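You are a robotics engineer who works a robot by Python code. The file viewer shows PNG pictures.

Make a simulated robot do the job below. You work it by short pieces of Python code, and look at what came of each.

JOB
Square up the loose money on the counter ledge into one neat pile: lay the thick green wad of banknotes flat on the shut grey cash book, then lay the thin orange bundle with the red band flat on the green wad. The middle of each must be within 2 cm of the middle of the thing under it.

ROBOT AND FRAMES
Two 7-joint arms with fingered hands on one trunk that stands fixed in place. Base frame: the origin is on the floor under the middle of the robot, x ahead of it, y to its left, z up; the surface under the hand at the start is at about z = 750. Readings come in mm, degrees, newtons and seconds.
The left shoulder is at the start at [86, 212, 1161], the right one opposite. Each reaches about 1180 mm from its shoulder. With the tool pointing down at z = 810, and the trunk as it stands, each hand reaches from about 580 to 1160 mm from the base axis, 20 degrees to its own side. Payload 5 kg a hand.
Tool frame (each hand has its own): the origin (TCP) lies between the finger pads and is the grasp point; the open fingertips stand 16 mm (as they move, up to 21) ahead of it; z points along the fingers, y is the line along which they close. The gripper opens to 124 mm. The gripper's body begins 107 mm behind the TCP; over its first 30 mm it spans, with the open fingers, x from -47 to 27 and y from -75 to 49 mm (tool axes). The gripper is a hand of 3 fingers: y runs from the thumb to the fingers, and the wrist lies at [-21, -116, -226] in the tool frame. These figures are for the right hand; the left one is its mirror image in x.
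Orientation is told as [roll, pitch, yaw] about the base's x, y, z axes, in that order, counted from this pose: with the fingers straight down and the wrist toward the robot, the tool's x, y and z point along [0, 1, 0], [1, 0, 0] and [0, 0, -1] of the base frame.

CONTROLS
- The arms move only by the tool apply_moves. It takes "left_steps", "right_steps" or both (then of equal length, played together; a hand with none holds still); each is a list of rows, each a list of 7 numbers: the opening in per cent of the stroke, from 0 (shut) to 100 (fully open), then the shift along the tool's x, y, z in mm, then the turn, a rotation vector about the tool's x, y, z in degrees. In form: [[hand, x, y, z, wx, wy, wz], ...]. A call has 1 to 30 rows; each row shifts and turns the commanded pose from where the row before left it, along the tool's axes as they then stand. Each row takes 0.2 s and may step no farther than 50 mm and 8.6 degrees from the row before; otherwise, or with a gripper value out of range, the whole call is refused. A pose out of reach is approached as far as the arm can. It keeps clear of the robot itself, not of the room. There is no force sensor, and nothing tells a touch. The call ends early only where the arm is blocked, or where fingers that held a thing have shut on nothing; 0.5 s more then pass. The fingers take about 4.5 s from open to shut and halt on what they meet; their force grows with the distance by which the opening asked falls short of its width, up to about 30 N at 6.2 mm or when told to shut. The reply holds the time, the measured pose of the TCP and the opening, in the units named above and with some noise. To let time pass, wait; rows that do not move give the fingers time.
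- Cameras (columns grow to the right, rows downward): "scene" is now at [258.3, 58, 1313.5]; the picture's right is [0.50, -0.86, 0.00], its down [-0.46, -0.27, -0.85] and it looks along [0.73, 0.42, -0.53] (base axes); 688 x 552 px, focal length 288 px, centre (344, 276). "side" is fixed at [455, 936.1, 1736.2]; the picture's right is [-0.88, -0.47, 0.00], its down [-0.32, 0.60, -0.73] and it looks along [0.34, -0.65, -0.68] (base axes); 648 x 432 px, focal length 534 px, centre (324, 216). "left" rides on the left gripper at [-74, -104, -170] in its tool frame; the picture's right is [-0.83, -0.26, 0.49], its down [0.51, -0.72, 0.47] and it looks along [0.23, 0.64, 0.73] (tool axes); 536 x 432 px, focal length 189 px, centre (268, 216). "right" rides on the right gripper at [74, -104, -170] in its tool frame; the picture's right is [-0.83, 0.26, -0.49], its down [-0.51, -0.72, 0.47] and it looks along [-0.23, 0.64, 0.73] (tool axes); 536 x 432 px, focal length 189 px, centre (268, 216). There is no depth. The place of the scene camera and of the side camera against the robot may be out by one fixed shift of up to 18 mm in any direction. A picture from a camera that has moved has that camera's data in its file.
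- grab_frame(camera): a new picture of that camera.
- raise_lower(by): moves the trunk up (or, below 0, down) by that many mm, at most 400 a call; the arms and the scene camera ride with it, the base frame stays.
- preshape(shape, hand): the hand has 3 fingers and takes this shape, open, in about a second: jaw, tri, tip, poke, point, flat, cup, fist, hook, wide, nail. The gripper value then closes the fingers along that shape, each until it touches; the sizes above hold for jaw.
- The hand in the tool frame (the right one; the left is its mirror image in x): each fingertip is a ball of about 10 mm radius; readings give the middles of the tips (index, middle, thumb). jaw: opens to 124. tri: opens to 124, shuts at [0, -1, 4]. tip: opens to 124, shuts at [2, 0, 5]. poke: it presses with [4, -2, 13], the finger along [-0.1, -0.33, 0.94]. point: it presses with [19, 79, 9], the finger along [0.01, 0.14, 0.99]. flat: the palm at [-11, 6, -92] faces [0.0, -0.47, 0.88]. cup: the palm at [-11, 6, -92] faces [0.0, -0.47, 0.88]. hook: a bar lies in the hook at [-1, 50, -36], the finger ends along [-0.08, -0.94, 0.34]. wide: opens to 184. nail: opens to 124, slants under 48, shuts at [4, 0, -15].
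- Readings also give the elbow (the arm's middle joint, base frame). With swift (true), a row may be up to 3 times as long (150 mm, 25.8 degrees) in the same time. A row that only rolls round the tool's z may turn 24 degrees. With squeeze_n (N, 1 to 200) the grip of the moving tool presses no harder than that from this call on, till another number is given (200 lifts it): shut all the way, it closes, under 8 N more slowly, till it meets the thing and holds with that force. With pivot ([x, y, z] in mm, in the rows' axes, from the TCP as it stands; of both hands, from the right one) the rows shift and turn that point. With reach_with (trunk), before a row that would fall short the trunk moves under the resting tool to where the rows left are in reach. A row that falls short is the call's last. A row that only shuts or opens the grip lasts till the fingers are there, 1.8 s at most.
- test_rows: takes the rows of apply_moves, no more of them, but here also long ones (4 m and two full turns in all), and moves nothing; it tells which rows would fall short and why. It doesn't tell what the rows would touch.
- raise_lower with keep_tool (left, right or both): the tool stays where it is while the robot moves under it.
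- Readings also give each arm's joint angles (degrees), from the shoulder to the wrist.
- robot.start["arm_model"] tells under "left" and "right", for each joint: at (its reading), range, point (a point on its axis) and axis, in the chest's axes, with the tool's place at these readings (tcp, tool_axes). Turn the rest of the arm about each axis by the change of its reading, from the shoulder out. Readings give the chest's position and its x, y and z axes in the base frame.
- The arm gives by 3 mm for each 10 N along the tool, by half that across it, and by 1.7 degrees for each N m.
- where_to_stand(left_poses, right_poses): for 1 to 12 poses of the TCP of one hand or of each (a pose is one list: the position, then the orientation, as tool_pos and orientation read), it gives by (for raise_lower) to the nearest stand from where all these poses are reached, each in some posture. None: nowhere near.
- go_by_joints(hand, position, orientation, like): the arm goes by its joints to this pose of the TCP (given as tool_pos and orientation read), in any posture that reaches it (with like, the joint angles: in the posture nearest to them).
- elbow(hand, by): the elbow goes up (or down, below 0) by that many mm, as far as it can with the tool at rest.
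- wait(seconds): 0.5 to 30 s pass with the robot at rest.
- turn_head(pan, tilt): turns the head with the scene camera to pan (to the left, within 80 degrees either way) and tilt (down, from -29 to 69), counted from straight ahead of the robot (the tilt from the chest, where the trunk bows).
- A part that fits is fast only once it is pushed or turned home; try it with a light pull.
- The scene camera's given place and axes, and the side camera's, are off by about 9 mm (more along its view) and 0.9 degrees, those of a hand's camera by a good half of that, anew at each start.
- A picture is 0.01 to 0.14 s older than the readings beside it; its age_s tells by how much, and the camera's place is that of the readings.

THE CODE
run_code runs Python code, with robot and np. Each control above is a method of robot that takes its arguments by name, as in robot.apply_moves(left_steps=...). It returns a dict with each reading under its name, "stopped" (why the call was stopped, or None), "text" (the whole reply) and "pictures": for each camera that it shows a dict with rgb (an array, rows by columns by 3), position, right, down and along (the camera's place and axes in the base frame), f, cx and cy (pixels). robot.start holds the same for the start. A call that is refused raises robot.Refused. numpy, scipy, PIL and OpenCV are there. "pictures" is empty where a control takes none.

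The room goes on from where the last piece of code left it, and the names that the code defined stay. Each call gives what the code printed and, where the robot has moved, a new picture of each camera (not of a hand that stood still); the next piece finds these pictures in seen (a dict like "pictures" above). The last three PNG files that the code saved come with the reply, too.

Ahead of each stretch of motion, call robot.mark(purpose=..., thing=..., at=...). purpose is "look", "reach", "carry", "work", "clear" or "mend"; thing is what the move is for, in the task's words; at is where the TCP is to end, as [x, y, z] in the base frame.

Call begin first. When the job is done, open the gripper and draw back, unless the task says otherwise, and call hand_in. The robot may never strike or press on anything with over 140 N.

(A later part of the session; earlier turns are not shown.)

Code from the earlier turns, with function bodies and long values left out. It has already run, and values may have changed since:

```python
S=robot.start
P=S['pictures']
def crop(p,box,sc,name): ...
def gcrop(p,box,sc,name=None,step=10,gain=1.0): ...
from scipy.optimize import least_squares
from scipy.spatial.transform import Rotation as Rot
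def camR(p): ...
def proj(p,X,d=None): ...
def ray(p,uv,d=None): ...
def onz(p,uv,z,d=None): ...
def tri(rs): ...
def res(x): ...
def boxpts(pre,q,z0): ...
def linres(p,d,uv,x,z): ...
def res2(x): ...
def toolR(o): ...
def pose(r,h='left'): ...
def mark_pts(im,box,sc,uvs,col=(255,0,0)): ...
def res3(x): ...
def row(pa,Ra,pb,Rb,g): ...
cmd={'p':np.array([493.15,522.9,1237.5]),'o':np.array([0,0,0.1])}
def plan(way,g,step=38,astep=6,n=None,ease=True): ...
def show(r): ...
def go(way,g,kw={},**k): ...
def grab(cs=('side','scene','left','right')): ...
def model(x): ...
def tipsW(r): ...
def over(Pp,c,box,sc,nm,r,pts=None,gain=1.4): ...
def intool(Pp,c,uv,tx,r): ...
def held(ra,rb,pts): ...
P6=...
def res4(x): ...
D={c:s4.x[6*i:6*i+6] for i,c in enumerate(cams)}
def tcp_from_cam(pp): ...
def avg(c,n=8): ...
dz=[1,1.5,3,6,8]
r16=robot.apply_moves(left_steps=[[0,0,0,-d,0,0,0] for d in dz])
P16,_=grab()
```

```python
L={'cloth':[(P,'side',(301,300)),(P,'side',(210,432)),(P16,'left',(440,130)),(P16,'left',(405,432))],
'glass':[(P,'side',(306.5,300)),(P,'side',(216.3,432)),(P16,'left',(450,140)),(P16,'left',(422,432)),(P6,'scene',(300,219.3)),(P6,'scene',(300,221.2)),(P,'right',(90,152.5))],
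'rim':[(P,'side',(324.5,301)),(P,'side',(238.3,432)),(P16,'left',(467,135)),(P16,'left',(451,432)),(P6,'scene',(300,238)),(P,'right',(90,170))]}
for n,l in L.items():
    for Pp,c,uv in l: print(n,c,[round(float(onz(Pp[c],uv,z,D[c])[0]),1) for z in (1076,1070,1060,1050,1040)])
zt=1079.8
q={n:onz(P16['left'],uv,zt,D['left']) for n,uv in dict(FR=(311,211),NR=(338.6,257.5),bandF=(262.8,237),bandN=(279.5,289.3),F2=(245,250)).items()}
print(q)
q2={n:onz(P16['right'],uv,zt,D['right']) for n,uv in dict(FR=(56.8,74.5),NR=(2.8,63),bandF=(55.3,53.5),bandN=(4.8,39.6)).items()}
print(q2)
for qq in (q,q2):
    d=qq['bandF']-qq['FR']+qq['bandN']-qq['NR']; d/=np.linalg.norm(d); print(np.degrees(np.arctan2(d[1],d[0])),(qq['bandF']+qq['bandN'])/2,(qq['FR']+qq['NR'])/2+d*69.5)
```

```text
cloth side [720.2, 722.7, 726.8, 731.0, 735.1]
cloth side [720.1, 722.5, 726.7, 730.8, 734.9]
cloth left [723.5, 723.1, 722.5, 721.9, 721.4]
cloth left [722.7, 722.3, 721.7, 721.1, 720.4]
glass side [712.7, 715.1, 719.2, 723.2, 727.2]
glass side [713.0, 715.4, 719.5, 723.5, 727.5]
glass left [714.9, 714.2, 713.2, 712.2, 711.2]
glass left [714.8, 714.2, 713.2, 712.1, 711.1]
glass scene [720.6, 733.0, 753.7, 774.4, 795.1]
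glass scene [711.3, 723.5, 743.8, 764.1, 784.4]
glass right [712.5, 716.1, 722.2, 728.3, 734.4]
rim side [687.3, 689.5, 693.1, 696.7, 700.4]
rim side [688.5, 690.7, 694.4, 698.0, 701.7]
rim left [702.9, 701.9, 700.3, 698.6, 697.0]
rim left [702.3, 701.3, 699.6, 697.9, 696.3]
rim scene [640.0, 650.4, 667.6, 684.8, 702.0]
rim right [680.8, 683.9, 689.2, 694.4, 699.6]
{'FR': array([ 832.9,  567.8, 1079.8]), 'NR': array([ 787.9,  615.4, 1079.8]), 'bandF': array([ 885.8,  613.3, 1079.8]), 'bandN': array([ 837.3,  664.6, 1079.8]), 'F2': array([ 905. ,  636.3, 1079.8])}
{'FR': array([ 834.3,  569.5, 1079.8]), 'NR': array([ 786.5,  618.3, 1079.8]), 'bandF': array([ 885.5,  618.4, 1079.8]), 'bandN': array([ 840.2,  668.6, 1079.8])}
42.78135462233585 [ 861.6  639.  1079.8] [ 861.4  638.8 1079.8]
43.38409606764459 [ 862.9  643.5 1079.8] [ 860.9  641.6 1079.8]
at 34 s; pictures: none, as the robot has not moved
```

```python
def test(way):
    pa,Ra=cmd['p'].copy(),toolR(cmd['o']); rows=[]
    for q in way:
        pb,Rb=np.array(q[:3],float),toolR(q[3:]); rows.append(row(pa,Ra,pb,Rb,50)); pa,Ra=pb,Rb
    return robot.test_rows(left_steps=rows)['text']
for y in (640,600,560):
    for yaw in (-90,-83):
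        print(y,yaw,test([[861,639.7,1088,0,0,-46.7],[727,y,1088,0,0,yaw],[688,y,1082,0,0,yaw],[700,y,1130,0,0,yaw],[790,450,1160,0,0,-30],[877,333,1135,0,0,2.5]]))
AM=S['arm_model']['left']
def fk(q,r=S):
    T=np.eye(4)
    for a,pt,qi,q0 in zip(AM['axis'],AM['point'],q,AM['at']):
        Rm=Rot.from_rotvec(np.array(a)*np.radians(qi-q0)).as_matrix(); Ti=np.eye(4); Ti[:3,:3]=Rm; Ti[:3,3]=pt-Rm@np.array(pt); T=T@Ti
    C=np.array(r['chest axes']).T
    return np.array(r['chest position'])+C@(T[:3,:3]@AM['tcp']+T[:3,3]), C@T[:3,:3]@np.array(AM['tool_axes']).T
print(fk(r16['left_joint angles'],r16)[0])
def ik(w,q0):
    lo,hi=np.array(AM['range']).T
    def f(q):
        p,R=fk(q); return np.r_[p-w[:3],5*np.degrees(Rot.from_matrix(R.T@toolR(w[3:])).as_rotvec()),0.02*(q-q0)]
    s=least_squares(f,q0,bounds=(lo,hi)); return s.x,np.linalg.norm(s.fun[:6])
for y in (640,600,560,520):
    for x in (727,688): print(x,y,ik(np.array([x,y,1085,0,0,-90.]),np.array(r16['left_joint angles'])))
```

```text
640 -90 every row is in reach
left fingertips at the last pose, as now bent (base frame): [[886.0, 326.0, 1149.0], [873.0, 346.0, 1191.0], [860.0, 329.0, 1151.0]]
640 -83 every row is in reach
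left fingertips at the last pose, as now bent (base frame): [[886.0, 326.0, 1149.0], [873.0, 346.0, 1191.0], [861.0, 329.0, 1151.0]]
600 -90 every row is in reach
left fingertips at the last pose, as now bent (base frame): [[886.0, 327.0, 1149.0], [873.0, 346.0, 1191.0], [861.0, 329.0, 1151.0]]
600 -83 every row is in reach
left fingertips at the last pose, as now bent (base frame): [[886.0, 326.0, 1149.0], [873.0, 346.0, 1191.0], [860.0, 329.0, 1151.0]]
560 -90 every row is in reach
left fingertips at the last pose, as now bent (base frame): [[886.0, 326.0, 1149.0], [873.0, 346.0, 1191.0], [860.0, 329.0, 1151.0]]
560 -83 every row is in reach
left fingertips at the last pose, as now bent (base frame): [[886.0, 327.0, 1149.0], [873.0, 346.0, 1191.0], [860.0, 329.0, 1151.0]]
[ 859.1  637.7 1100.2]
727 640 (array([ -34.5,  119.3,   68.7,   47.8,  135.7, -104.1,  -97.4]), np.float64(0.0031311443131764685))
688 640 (array([ -31.5,  113. ,   68.8,   57.6,  134.1, -102.8,  -93.8]), np.float64(0.0033130473198812755))
727 600 (array([ -33.3,  117.5,   69.1,   56.1,  135.9, -100.2,  -92.1]), np.float64(0.0028869381128643896))
688 600 (array([-30.8, 111.7,  69.3,  64.8, 134.3, -99.4, -88.9]), np.float64(0.0038932927723376457))
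727 560 (array([-32.6, 116.5,  69.5,  62.9, 136. , -96.7, -87.5]), np.float64(0.0034379610136240826))
688 560 (array([-30.3, 111.1,  69.7,  70.9, 134.5, -96.1, -84.5]), np.float64(0.004469205152241725))
727 520 (array([-32.1, 116.2,  69.7,  68.6, 136.2, -93.3, -83.3]), np.float64(0.004030412651157752))
688 520 (array([-30. , 111. ,  70. ,  76.2, 134.7, -92.8, -80.4]), np.float64(0.004972872349689125))
at 34 s; pictures: scene, side
```

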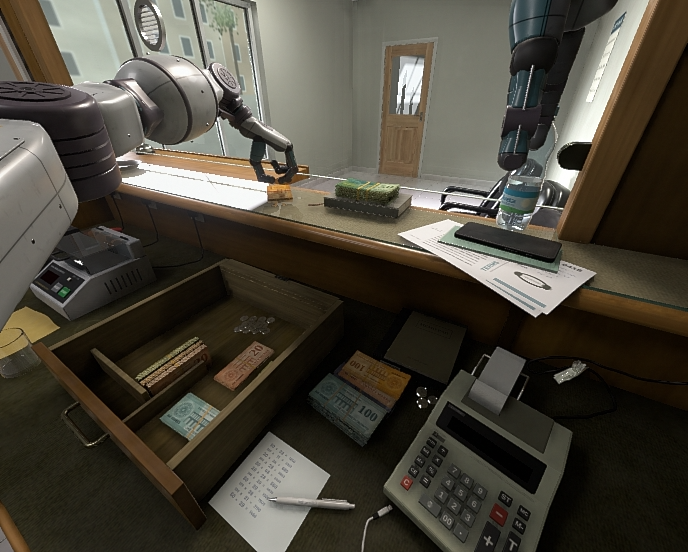

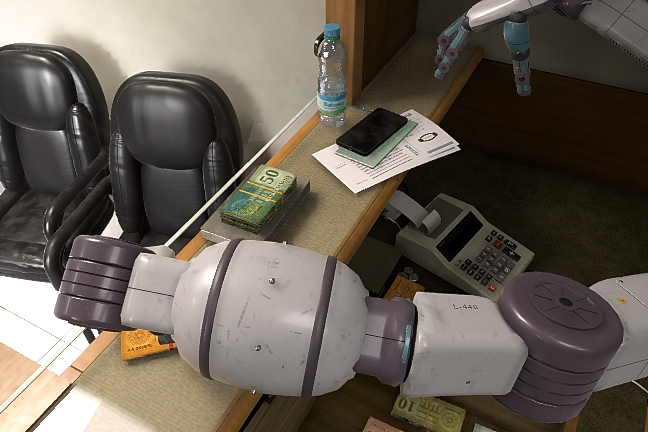

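```python
robot.mark(purpose='mend',thing='thin orange bundle with the red band',at=[861,639,1090])
r17=robot.preshape(shape='tip',hand='left'); show(r17)
rows,end=plan([[861.3,639.3,1087.5,0,0,-46.8]],62,n=7)
rows+=[[44,0,0,0,0,0,0]]
r18=robot.apply_moves(left_steps=rows,squeeze_n=7); cmd['p'],cmd['o']=end[:3].copy(),end[3:].copy(); show(r18)
P18,_=grab(); print(tcp_from_cam(P18['left']))
over(P18,'scene',(240,145,320,210),13,'a.png',r18,[])
over(P18,'left',(190,170,380,340),6,'b.png',r18,[])
```

```text
t 34.9 stopped None
cmd [ 858.8  638.6 1097.9] [  0.    0.  -47.7]
left_tool_pos [859.0, 637.9, 1099.2]
left_orientation [-0.1, 0.0, -47.7]
left_opening 111.5
left_fingertips [[0.2, 69.6, 3.4], [12.5, -3.7, -55.6], [-2.0, -70.0, 3.7]]
left_joint angles [-36.8, 128.6, 67.0, 34.4, 136.5, -81.9, -66.8]
left_elbow [396.4, 563.9, 1265.9]
chest position [68.9, -0.6, 1172.7]
t 37.2 stopped None
cmd [ 861.3  639.3 1087.5] [  0.    0.  -46.8]
left_tool_pos [861.8, 638.5, 1091.1]
left_orientation [0.0, -0.1, -46.7]
left_opening 59.5
left_fingertips [[0.3, 41.1, 5.4], [13.1, -4.6, -64.9], [0.1, -36.4, 2.8]]
left_joint angles [-37.4, 128.4, 67.0, 35.0, 136.5, -80.6, -66.1]
left_elbow [394.3, 568.4, 1259.1]
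chest position [68.5, -1.1, 1172.7]
[ 862.3  640.1 1090.8]
at 37 s; pictures: scene, left, side, a.png, b.png
```

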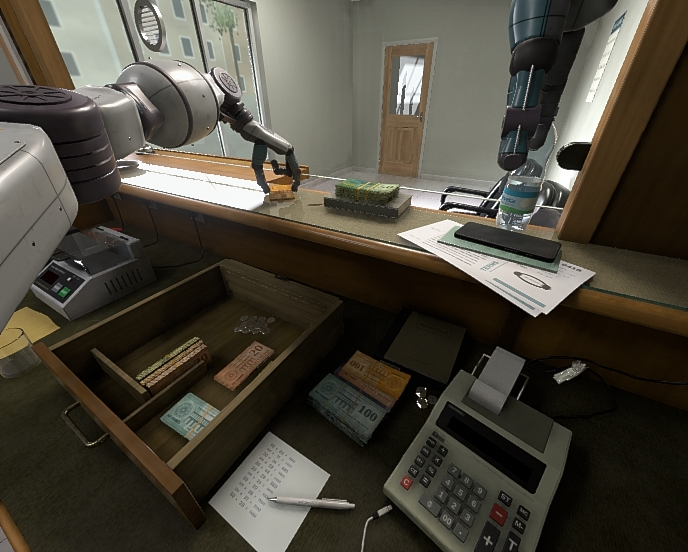

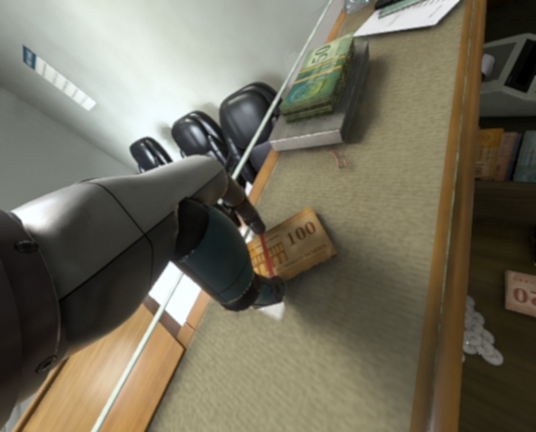

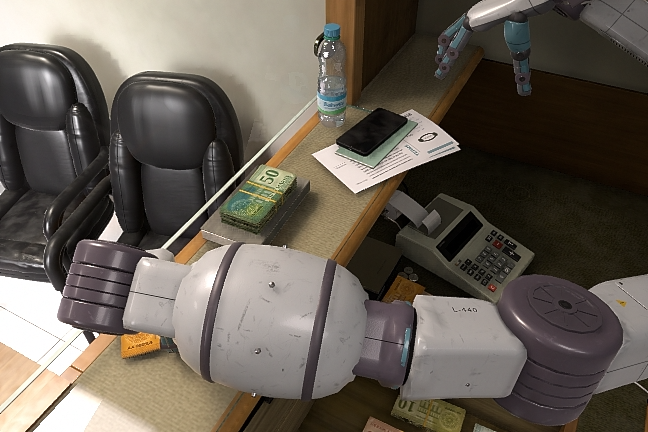

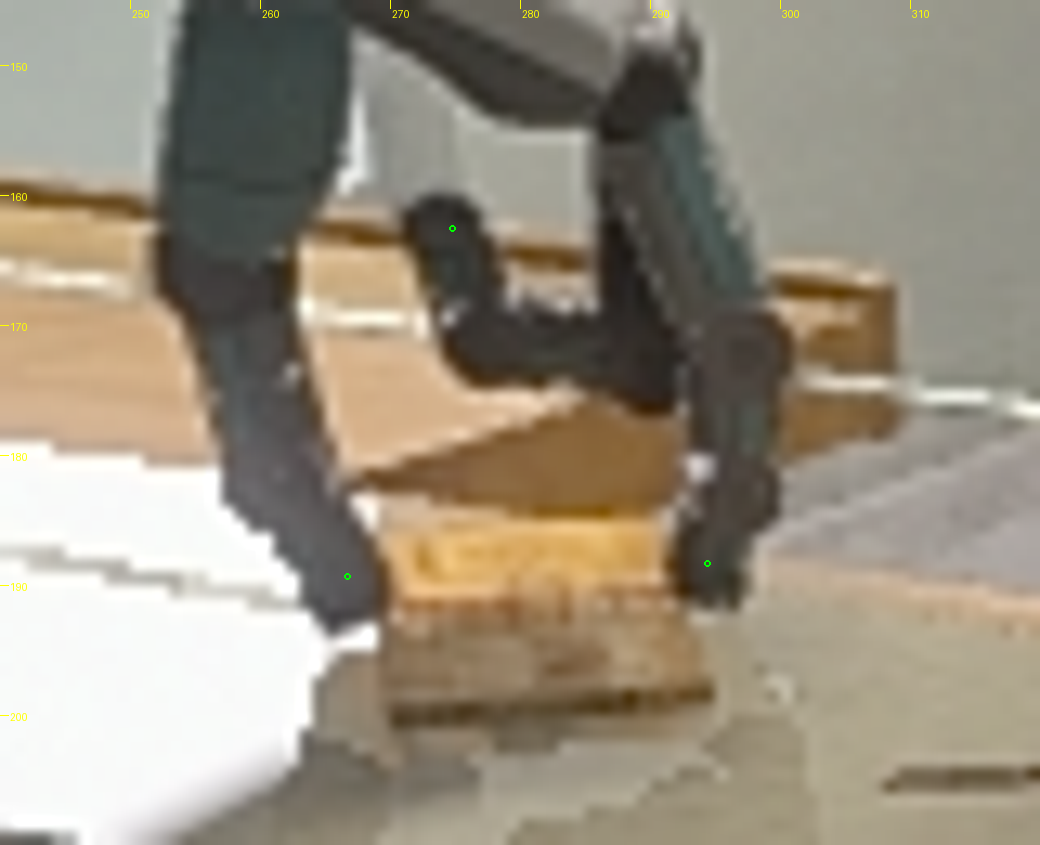

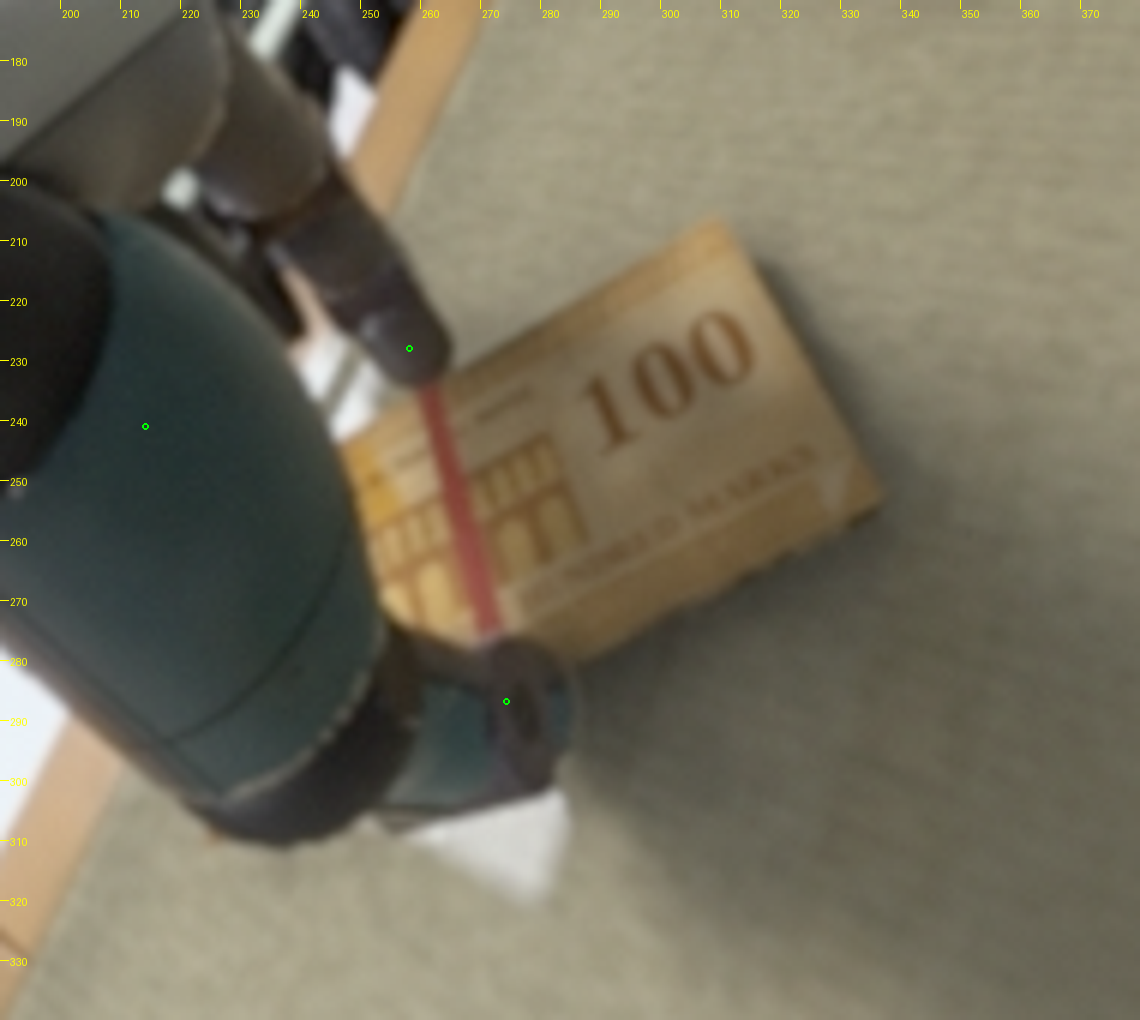

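```python
robot.mark(purpose='work',thing='thin orange bundle with the red band',at=[729,592,1090])
r19=go([[728,592,1087.5,0,0,-90]],44,n=15)
P19,_=grab(); print(tcp_from_cam(P19['left']))
over(P19,'scene',(190,140,310,230),10,'a.png',r19,[])
over(P19,'left',(170,150,400,360),5,'b.png',r19,[])
```

```text
t 40.7 stopped None
cmd [ 728.   592.  1087.5] [  0.   0. -90.]
left_tool_pos [729.7, 592.4, 1091.9]
left_orientation [0.4, 0.1, -89.9]
left_opening 55.2
left_fingertips [[0.0, 40.5, 5.8], [12.9, -3.5, -68.0], [1.1, -34.8, 3.9]]
left_joint angles [-32.6, 117.7, 68.9, 57.0, 136.2, -99.6, -91.3]
left_elbow [320.3, 618.3, 1257.2]
chest position [68.5, -1.0, 1172.7]
[ 730.1  590.2 1092.6]
at 41 s; pictures: scene, left, side, a.png, b.png
```

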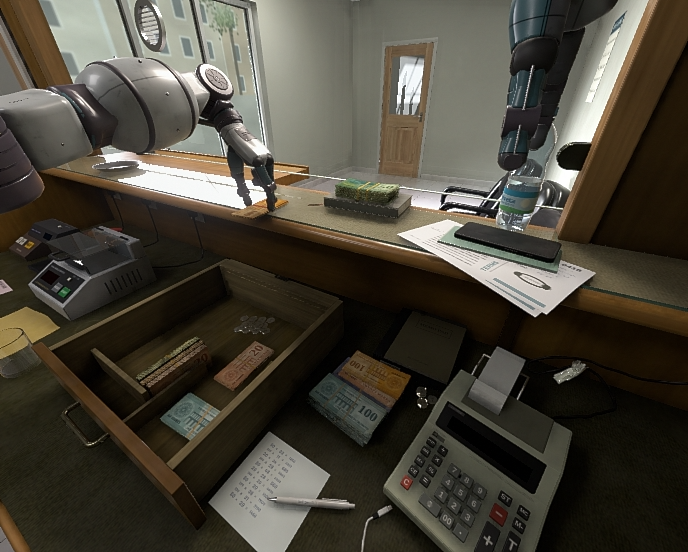

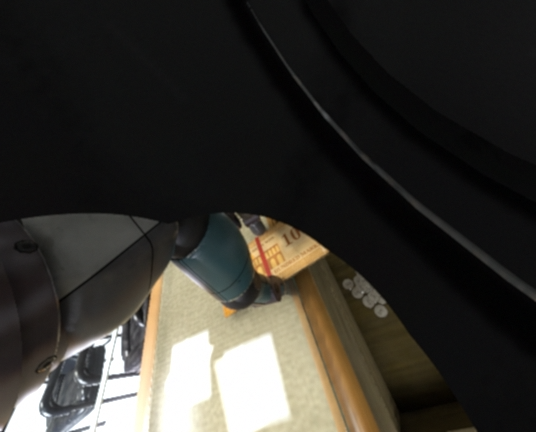

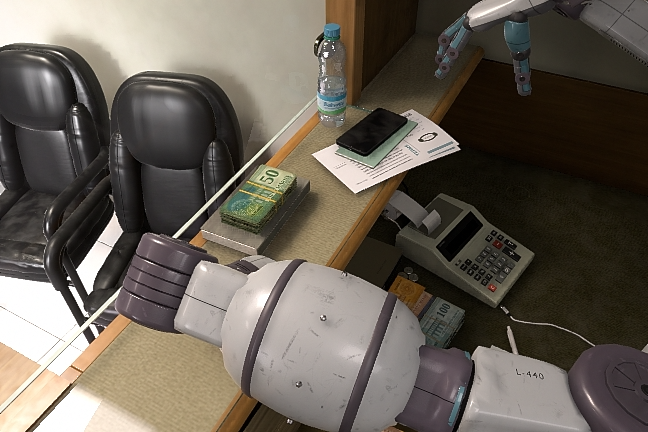

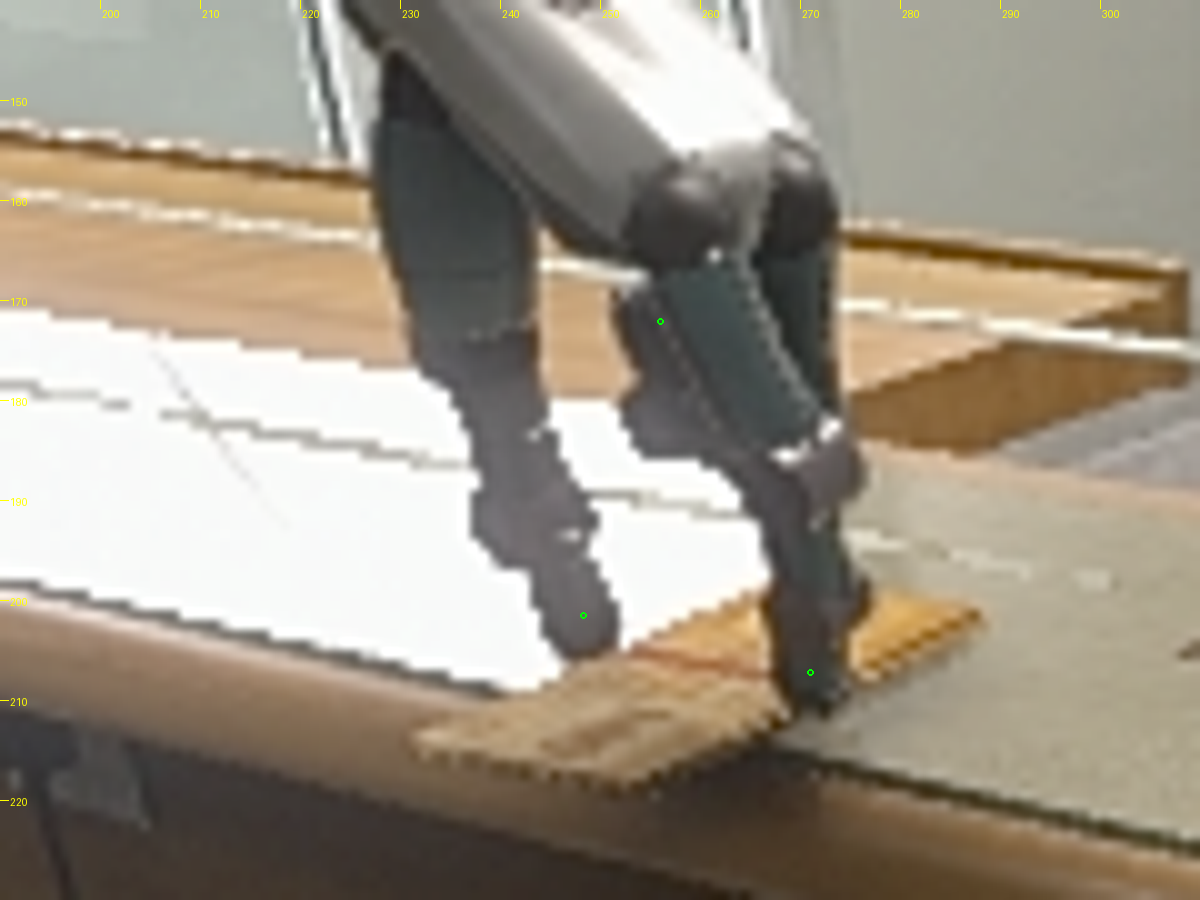

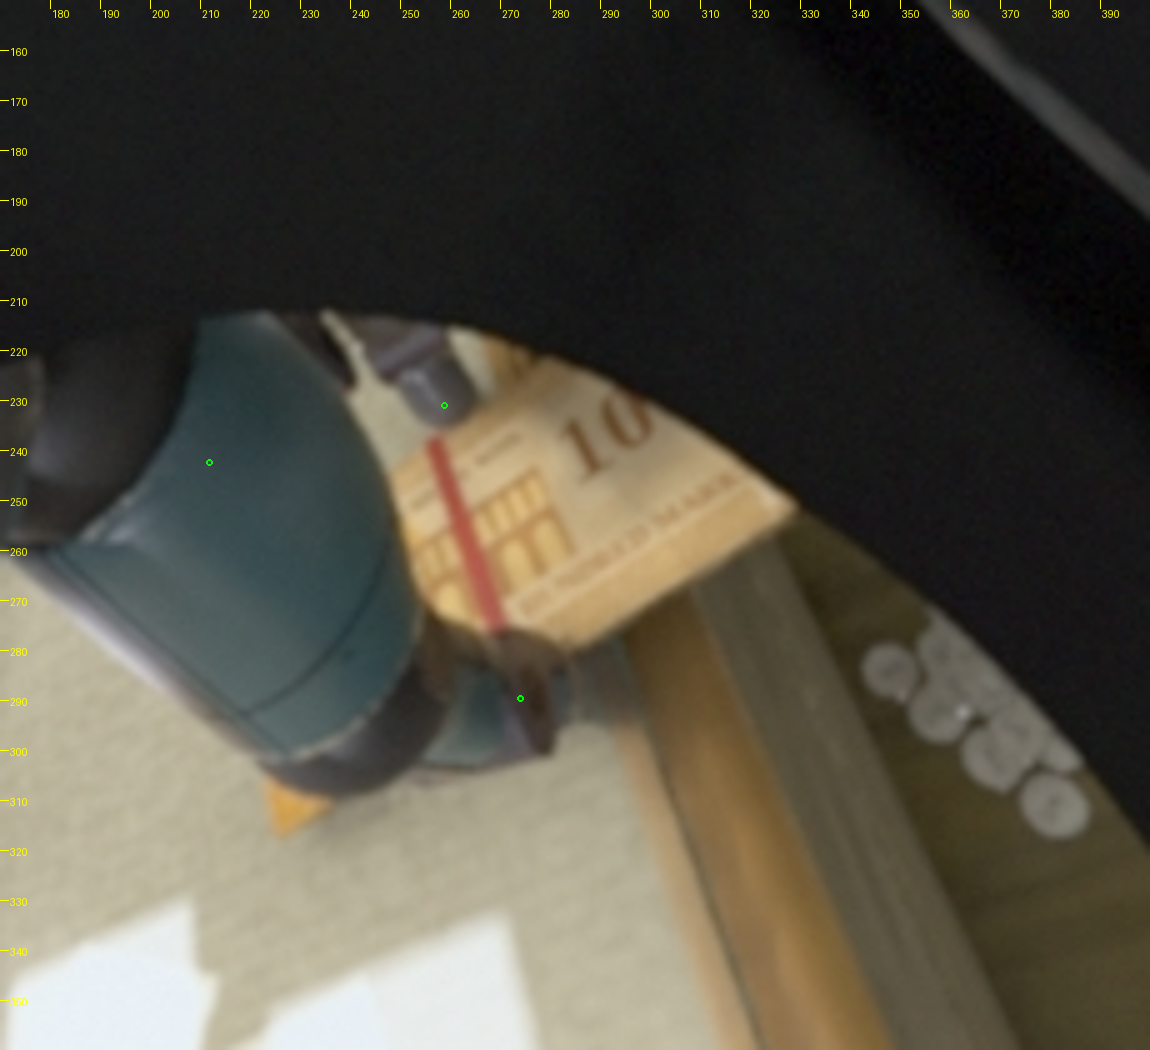

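```python
zt=1079.8
for n,uv in dict(NL=(231,213.8),NR=(252.3,218.3),FR=(288.3,200.5),bandL=(252.5,205.2)).items(): print('scene',n,onz(P19['scene'],uv,zt,D['scene']))
for n,uv in dict(bandR=(257,237.5),band2=(269,276),FL=(226.5,317.5),L1=(285,280),L2=(329.5,251.5),R1=(248,243),R2=(280,221.5)).items(): print('left',n,onz(P19['left'],uv,zt,D['left']))
for uv in ((301,298),(321.5,358)): print('glass edge',onz(P19['left'],uv,1076,D['left']))
gcrop(P19['right'],(0,20,120,160),7,'a.png',gain=1.4)
gcrop(P19['scene'],(60,40,300,230),5,'b.png',gain=1.5)
```

```text
scene NL [ 662.9  615.1 1079.8]
scene NR [ 665.8  550.1 1079.8]
scene FR [ 806.9  563.6 1079.8]
scene bandL [ 733.1  617.4 1079.8]
left bandR [ 737.6  554.2 1079.8]
left band2 [ 735.8  608.2 1079.8]
left FL [ 798.7  628.8 1079.8]
left L1 [ 719.5  620.1 1079.8]
left L2 [ 665.8  614.3 1079.8]
left R1 [ 752.   554.6 1079.8]
left R2 [ 701.5  550.7 1079.8]
glass edge [ 711.1  641.5 1076. ]
glass edge [ 712.2  689.4 1076. ]
at 41 s; pictures: a.png, b.png
```

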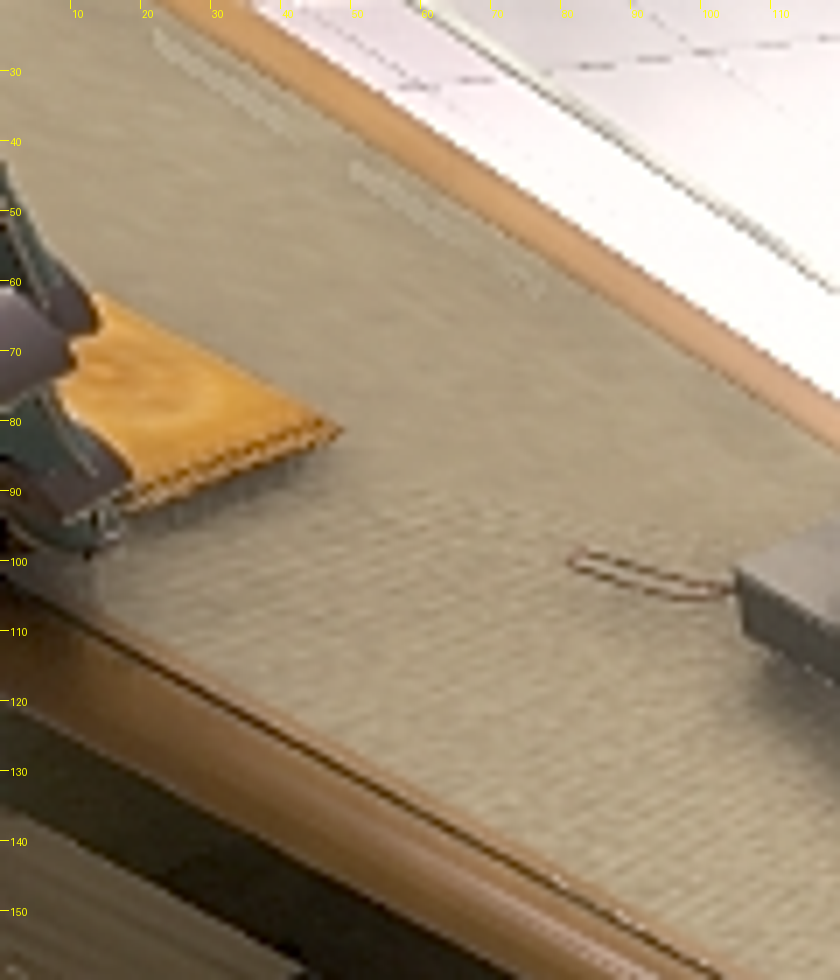

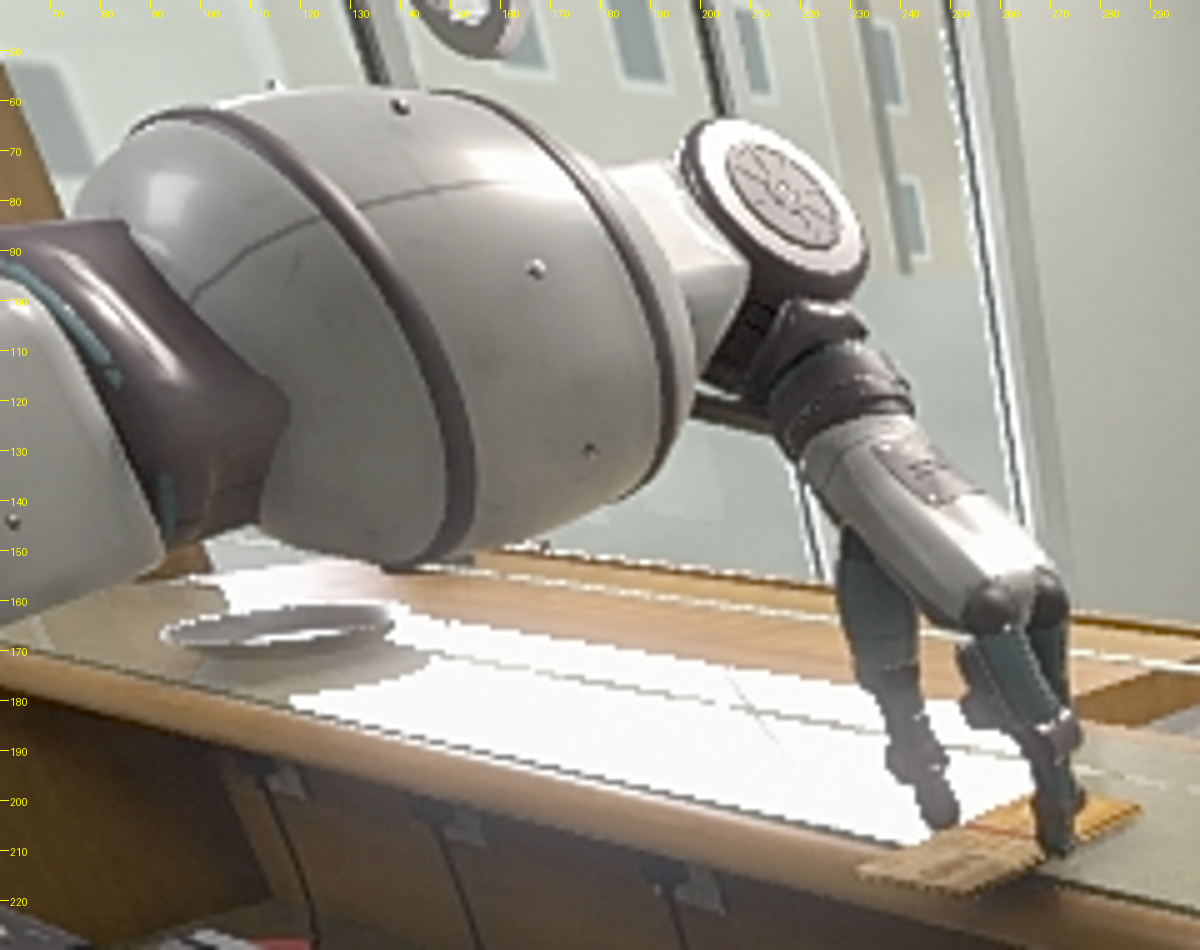

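```python
robot.mark(purpose='reach',thing='thin orange bundle with the red band',at=[688,583,1081])
c0=dict(cmd)
rowsA,end=plan([[728,589.5,1094,0,0,-89]],68,n=3,ease=False); cmd['p'],cmd['o']=end[:3].copy(),end[3:].copy()
rowsB,end=plan([[700,585,1094,0,0,-85],[689,583.6,1090,0,0,-84],[687.5,583.4,1080.7,0,0,-84]],68,n=6)
r20=robot.apply_moves(left_steps=rowsA+rowsB,squeeze_n=16); cmd['p'],cmd['o']=end[:3].copy(),end[3:].copy(); show(r20)
P20,_=grab(); print(tcp_from_cam(P20['left'])); print(tipsW(r20))
over(P20,'scene',(190,150,310,240),10,'a.png',r20,[])
over(P20,'left',(170,150,400,360),5,'b.png',r20,[])
```

```text
t 42.8 stopped None
cmd [ 687.5  583.4 1080.7] [  0.   0. -84.]
left_tool_pos [686.7, 583.3, 1082.9]
left_orientation [0.3, 0.2, -83.9]
left_opening 85.2
left_fingertips [[0.3, 52.5, 5.2], [12.9, -4.6, -57.5], [0.4, -52.7, 3.6]]
left_joint angles [-28.7, 109.6, 67.8, 70.0, 133.9, -93.8, -81.8]
left_elbow [258.0, 649.3, 1240.7]
chest position [68.8, -0.7, 1172.7]
[ 688.9  582.9 1083. ]
[[ 692.6  531.2 1077.5]
 [ 698.8  589.  1140.5]
 [ 681.5  635.8 1079.5]]
at 43 s; pictures: scene, left, side, a.png, b.png
```

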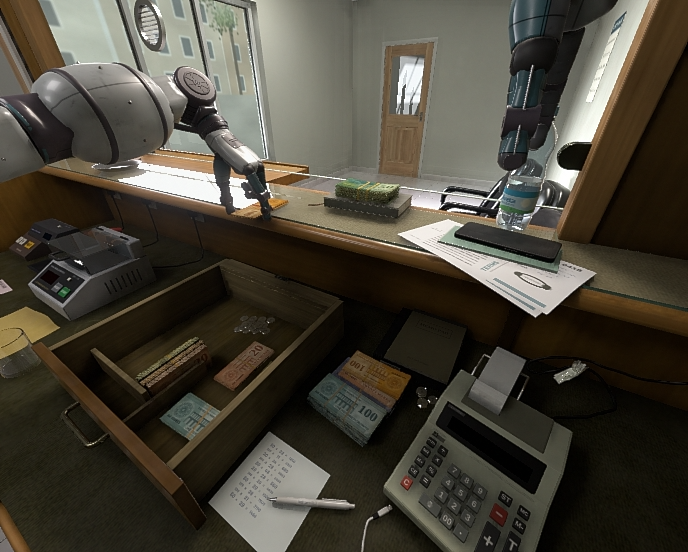

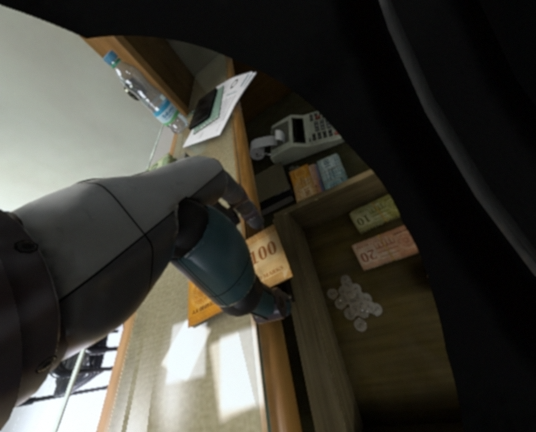

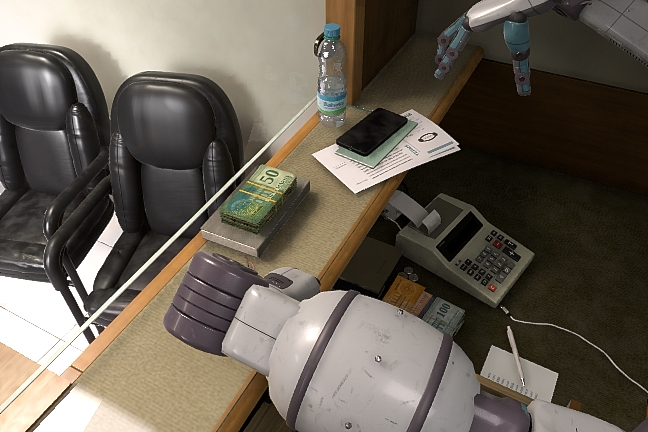

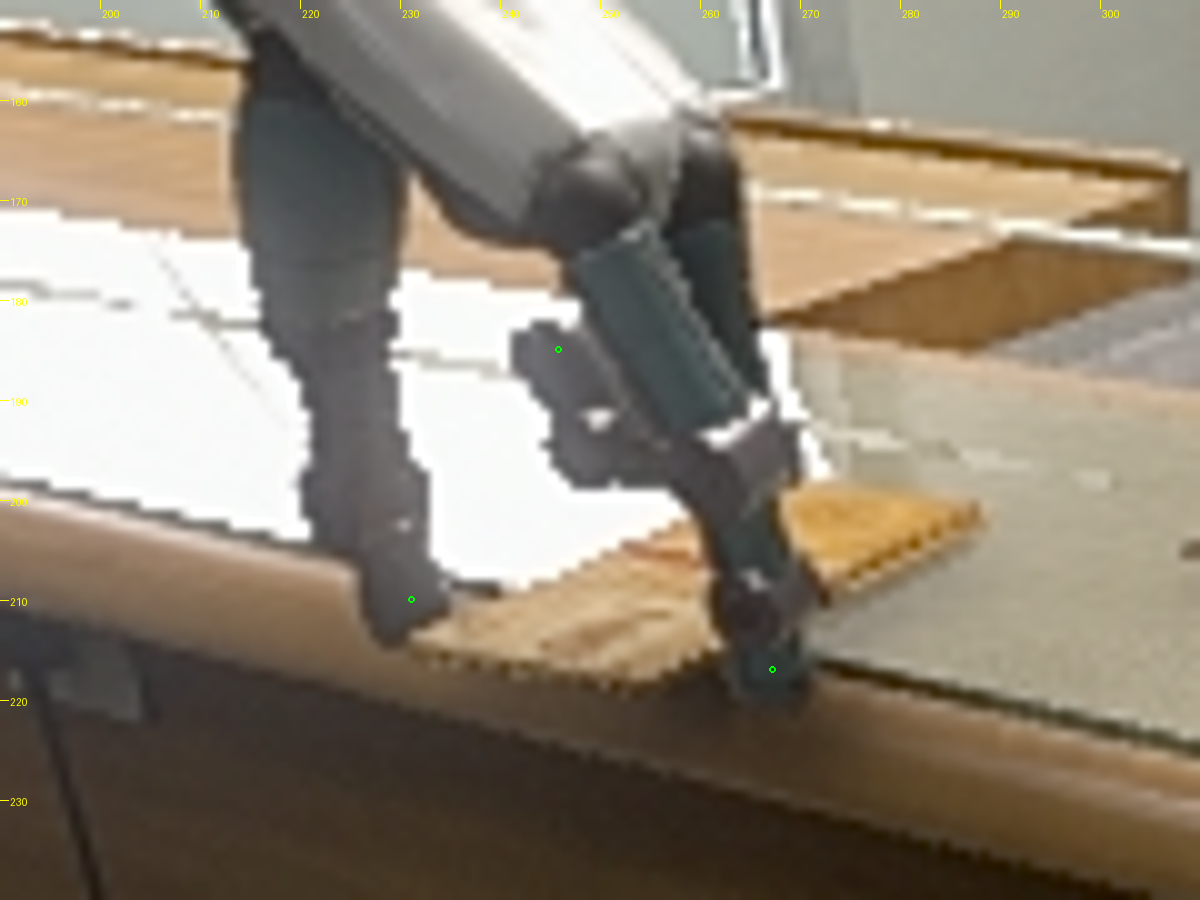

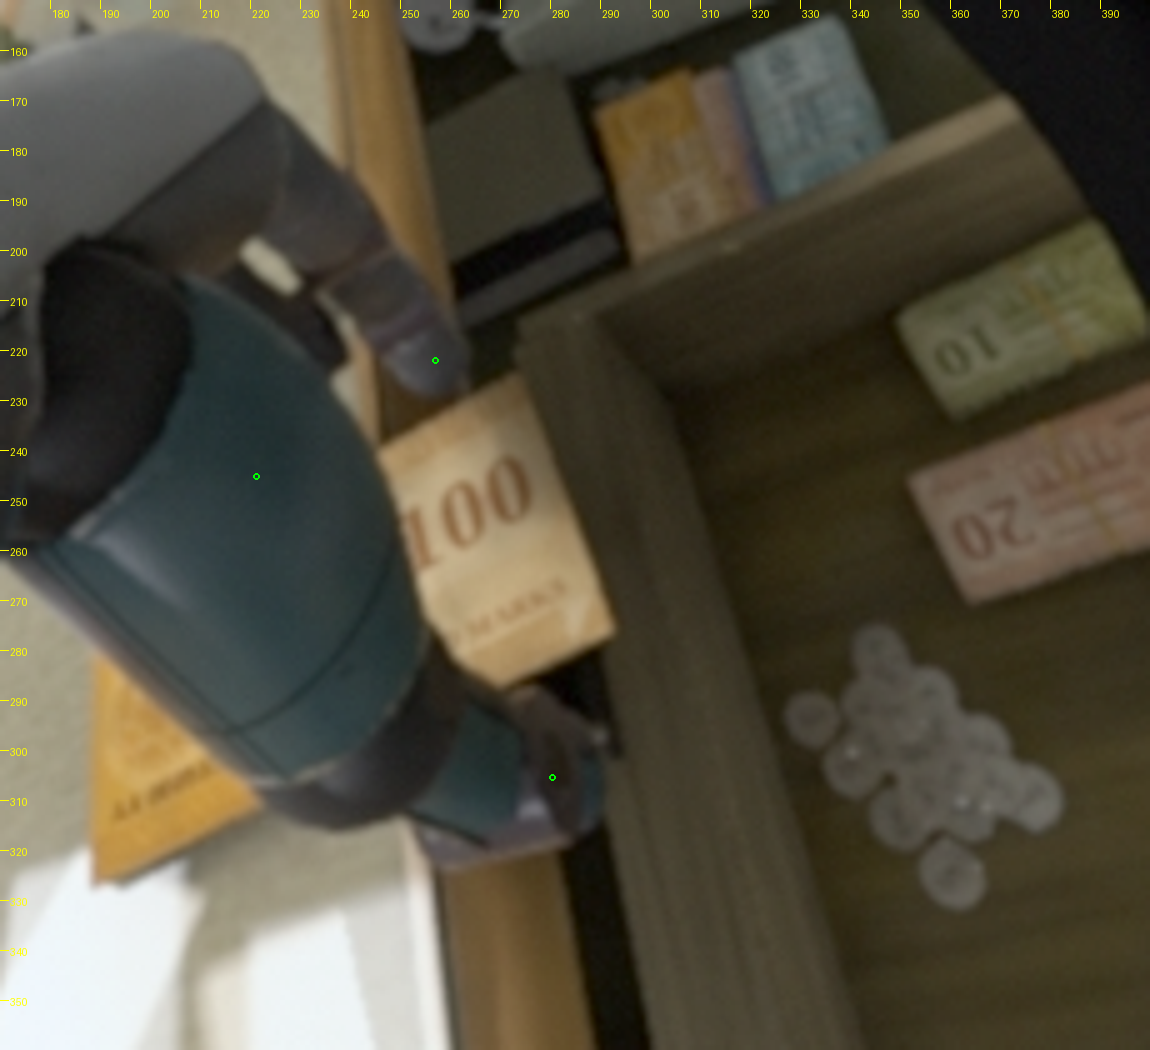

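```python
r21=robot.apply_moves(left_steps=[[60,0,0,1.5,0,0,0],[0,0,0,0,0,0,0]],squeeze_n=16); cmd['p'][2]-=1.5; show(r21)
P21,_=grab(); print(tcp_from_cam(P21['left'])); print(tipsW(r21))
over(P21,'scene',(190,150,310,240),10,'a.png',r21,[])
over(P21,'left',(170,150,400,360),5,'b.png',r21,[])
```

```text
t 44.6 stopped None
cmd [ 687.5  583.4 1079.2] [  0.   0. -84.]
left_tool_pos [687.9, 584.4, 1079.7]
left_orientation [0.2, 0.1, -83.9]
left_opening 59.3
left_fingertips [[-0.7, 38.5, 4.8], [13.0, -5.8, -63.0], [0.0, -41.7, 4.5]]
left_joint angles [-28.9, 109.6, 67.7, 69.8, 134.0, -93.7, -82.1]
left_elbow [258.2, 650.1, 1237.8]
chest position [68.9, -0.6, 1172.7]
[ 688.2  584.3 1079.1]
[[ 691.3  546.1 1074.8]
 [ 700.   591.4 1142.8]
 [ 683.5  625.9 1075.3]]
at 45 s; pictures: scene, left, side, a.png, b.png
```

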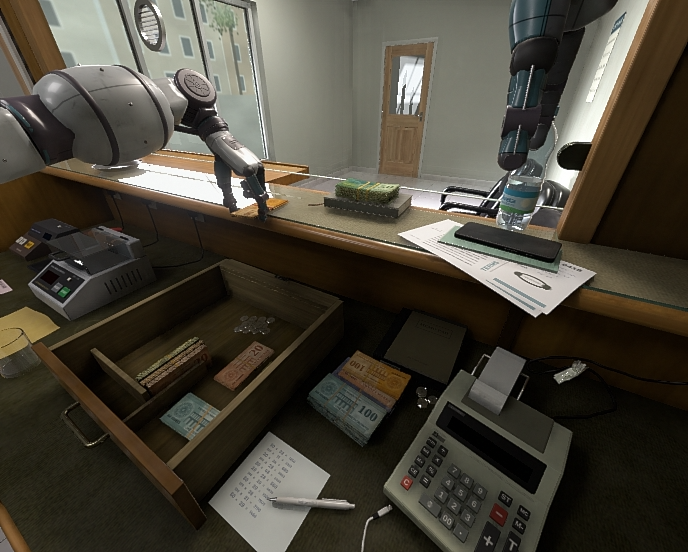

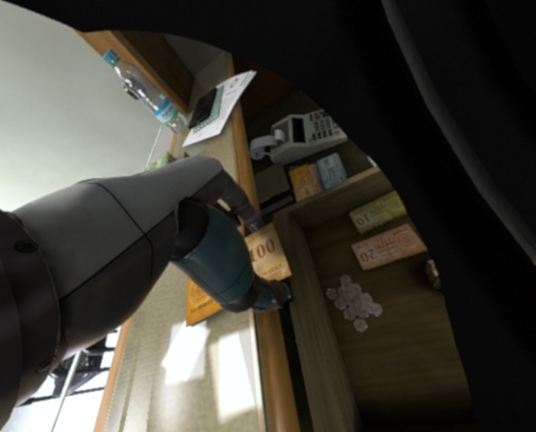

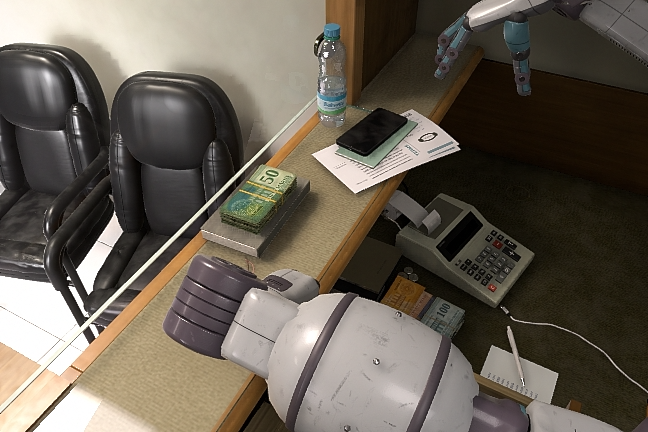

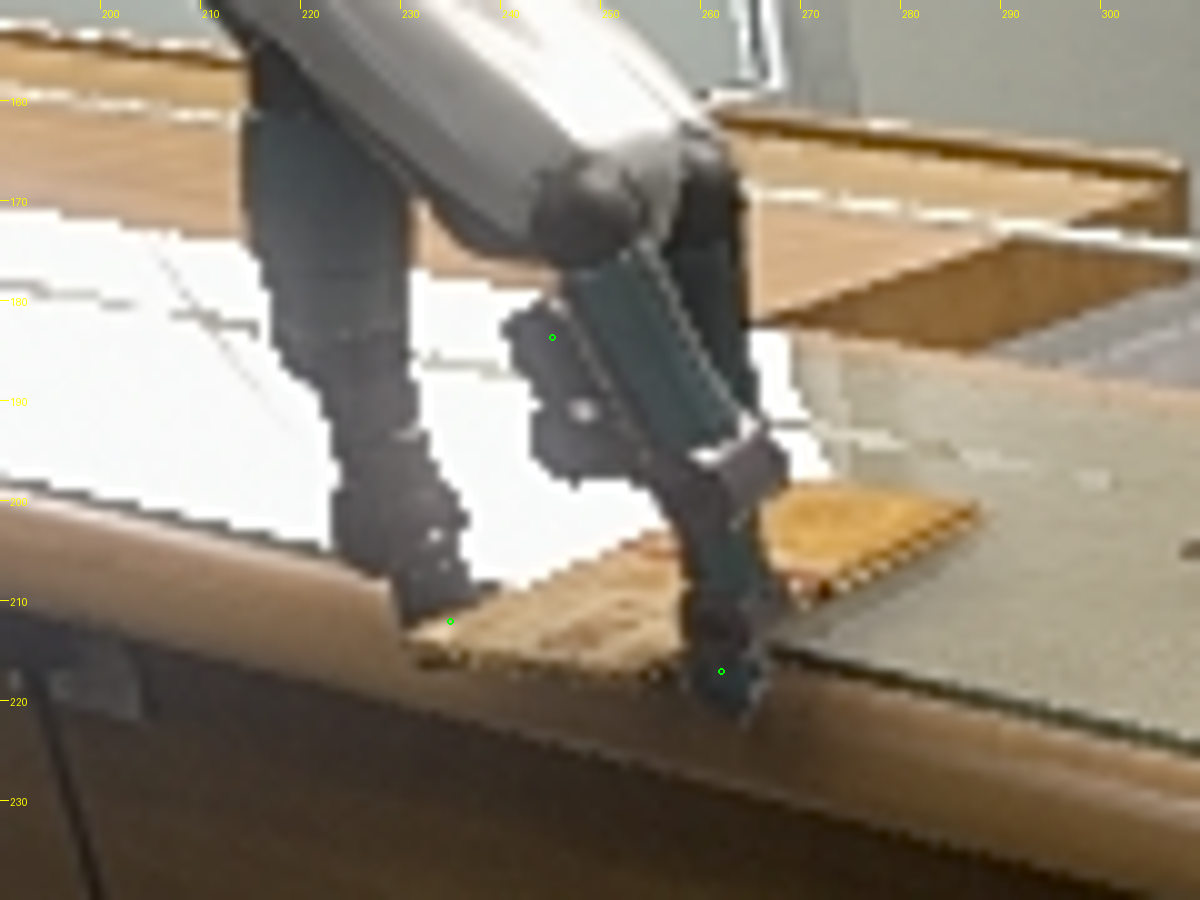

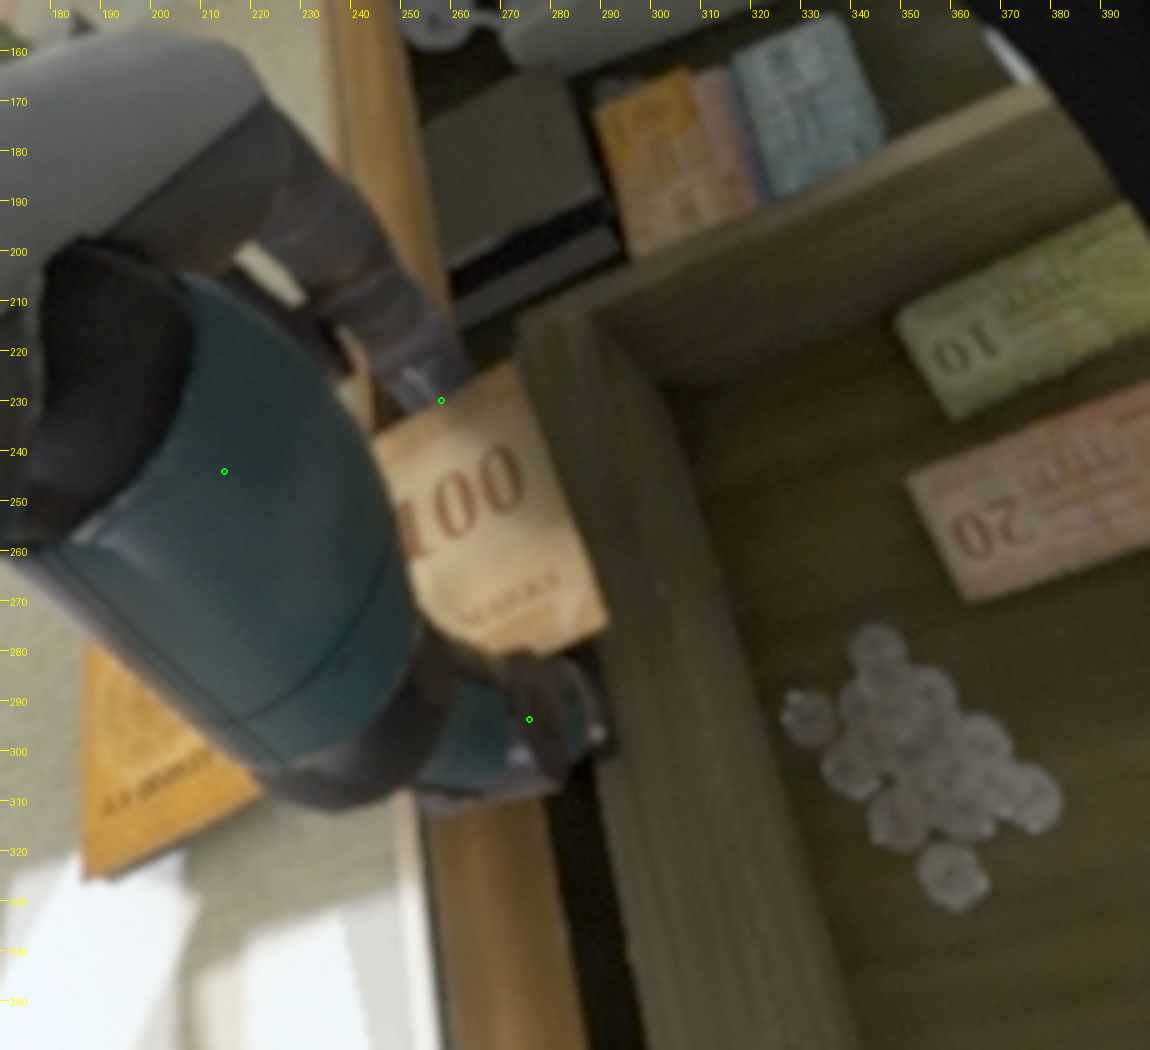

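```python
robot.mark(purpose='carry',thing='thin orange bundle with the red band',at=[879,323,1133])
r22=go([[687.5,583.4,1096,0,0,-84],[710,565,1125,0,0,-78],[755,510,1152,0,0,-60]],0,n=10)
P22,_=grab(); print(tcp_from_cam(P22['left']))
over(P22,'scene',(240,120,360,220),10,'a.png',r22,[])
over(P22,'left',(170,150,400,360),5,'b.png',r22,[])
over(P22,'right',(0,0,230,160),5,'c.png',r22,[])
```

```text
t 47.0 stopped None
cmd [ 755.  510. 1152.] [  0.   0. -60.]
left_tool_pos [754.4, 510.1, 1152.7]
left_orientation [0.2, 0.2, -60.2]
left_opening 42.5
left_fingertips [[-2.1, 23.9, 3.1], [12.4, -2.0, -70.6], [-1.0, -31.7, 3.2]]
left_joint angles [-24.2, 114.6, 68.2, 73.1, 129.8, -79.9, -53.3]
left_elbow [284.6, 630.6, 1278.5]
chest position [68.9, -0.0, 1173.7]
[ 756.6  510.3 1152.7]
at 47 s; pictures: scene, left, side, a.png, b.png, c.png
```

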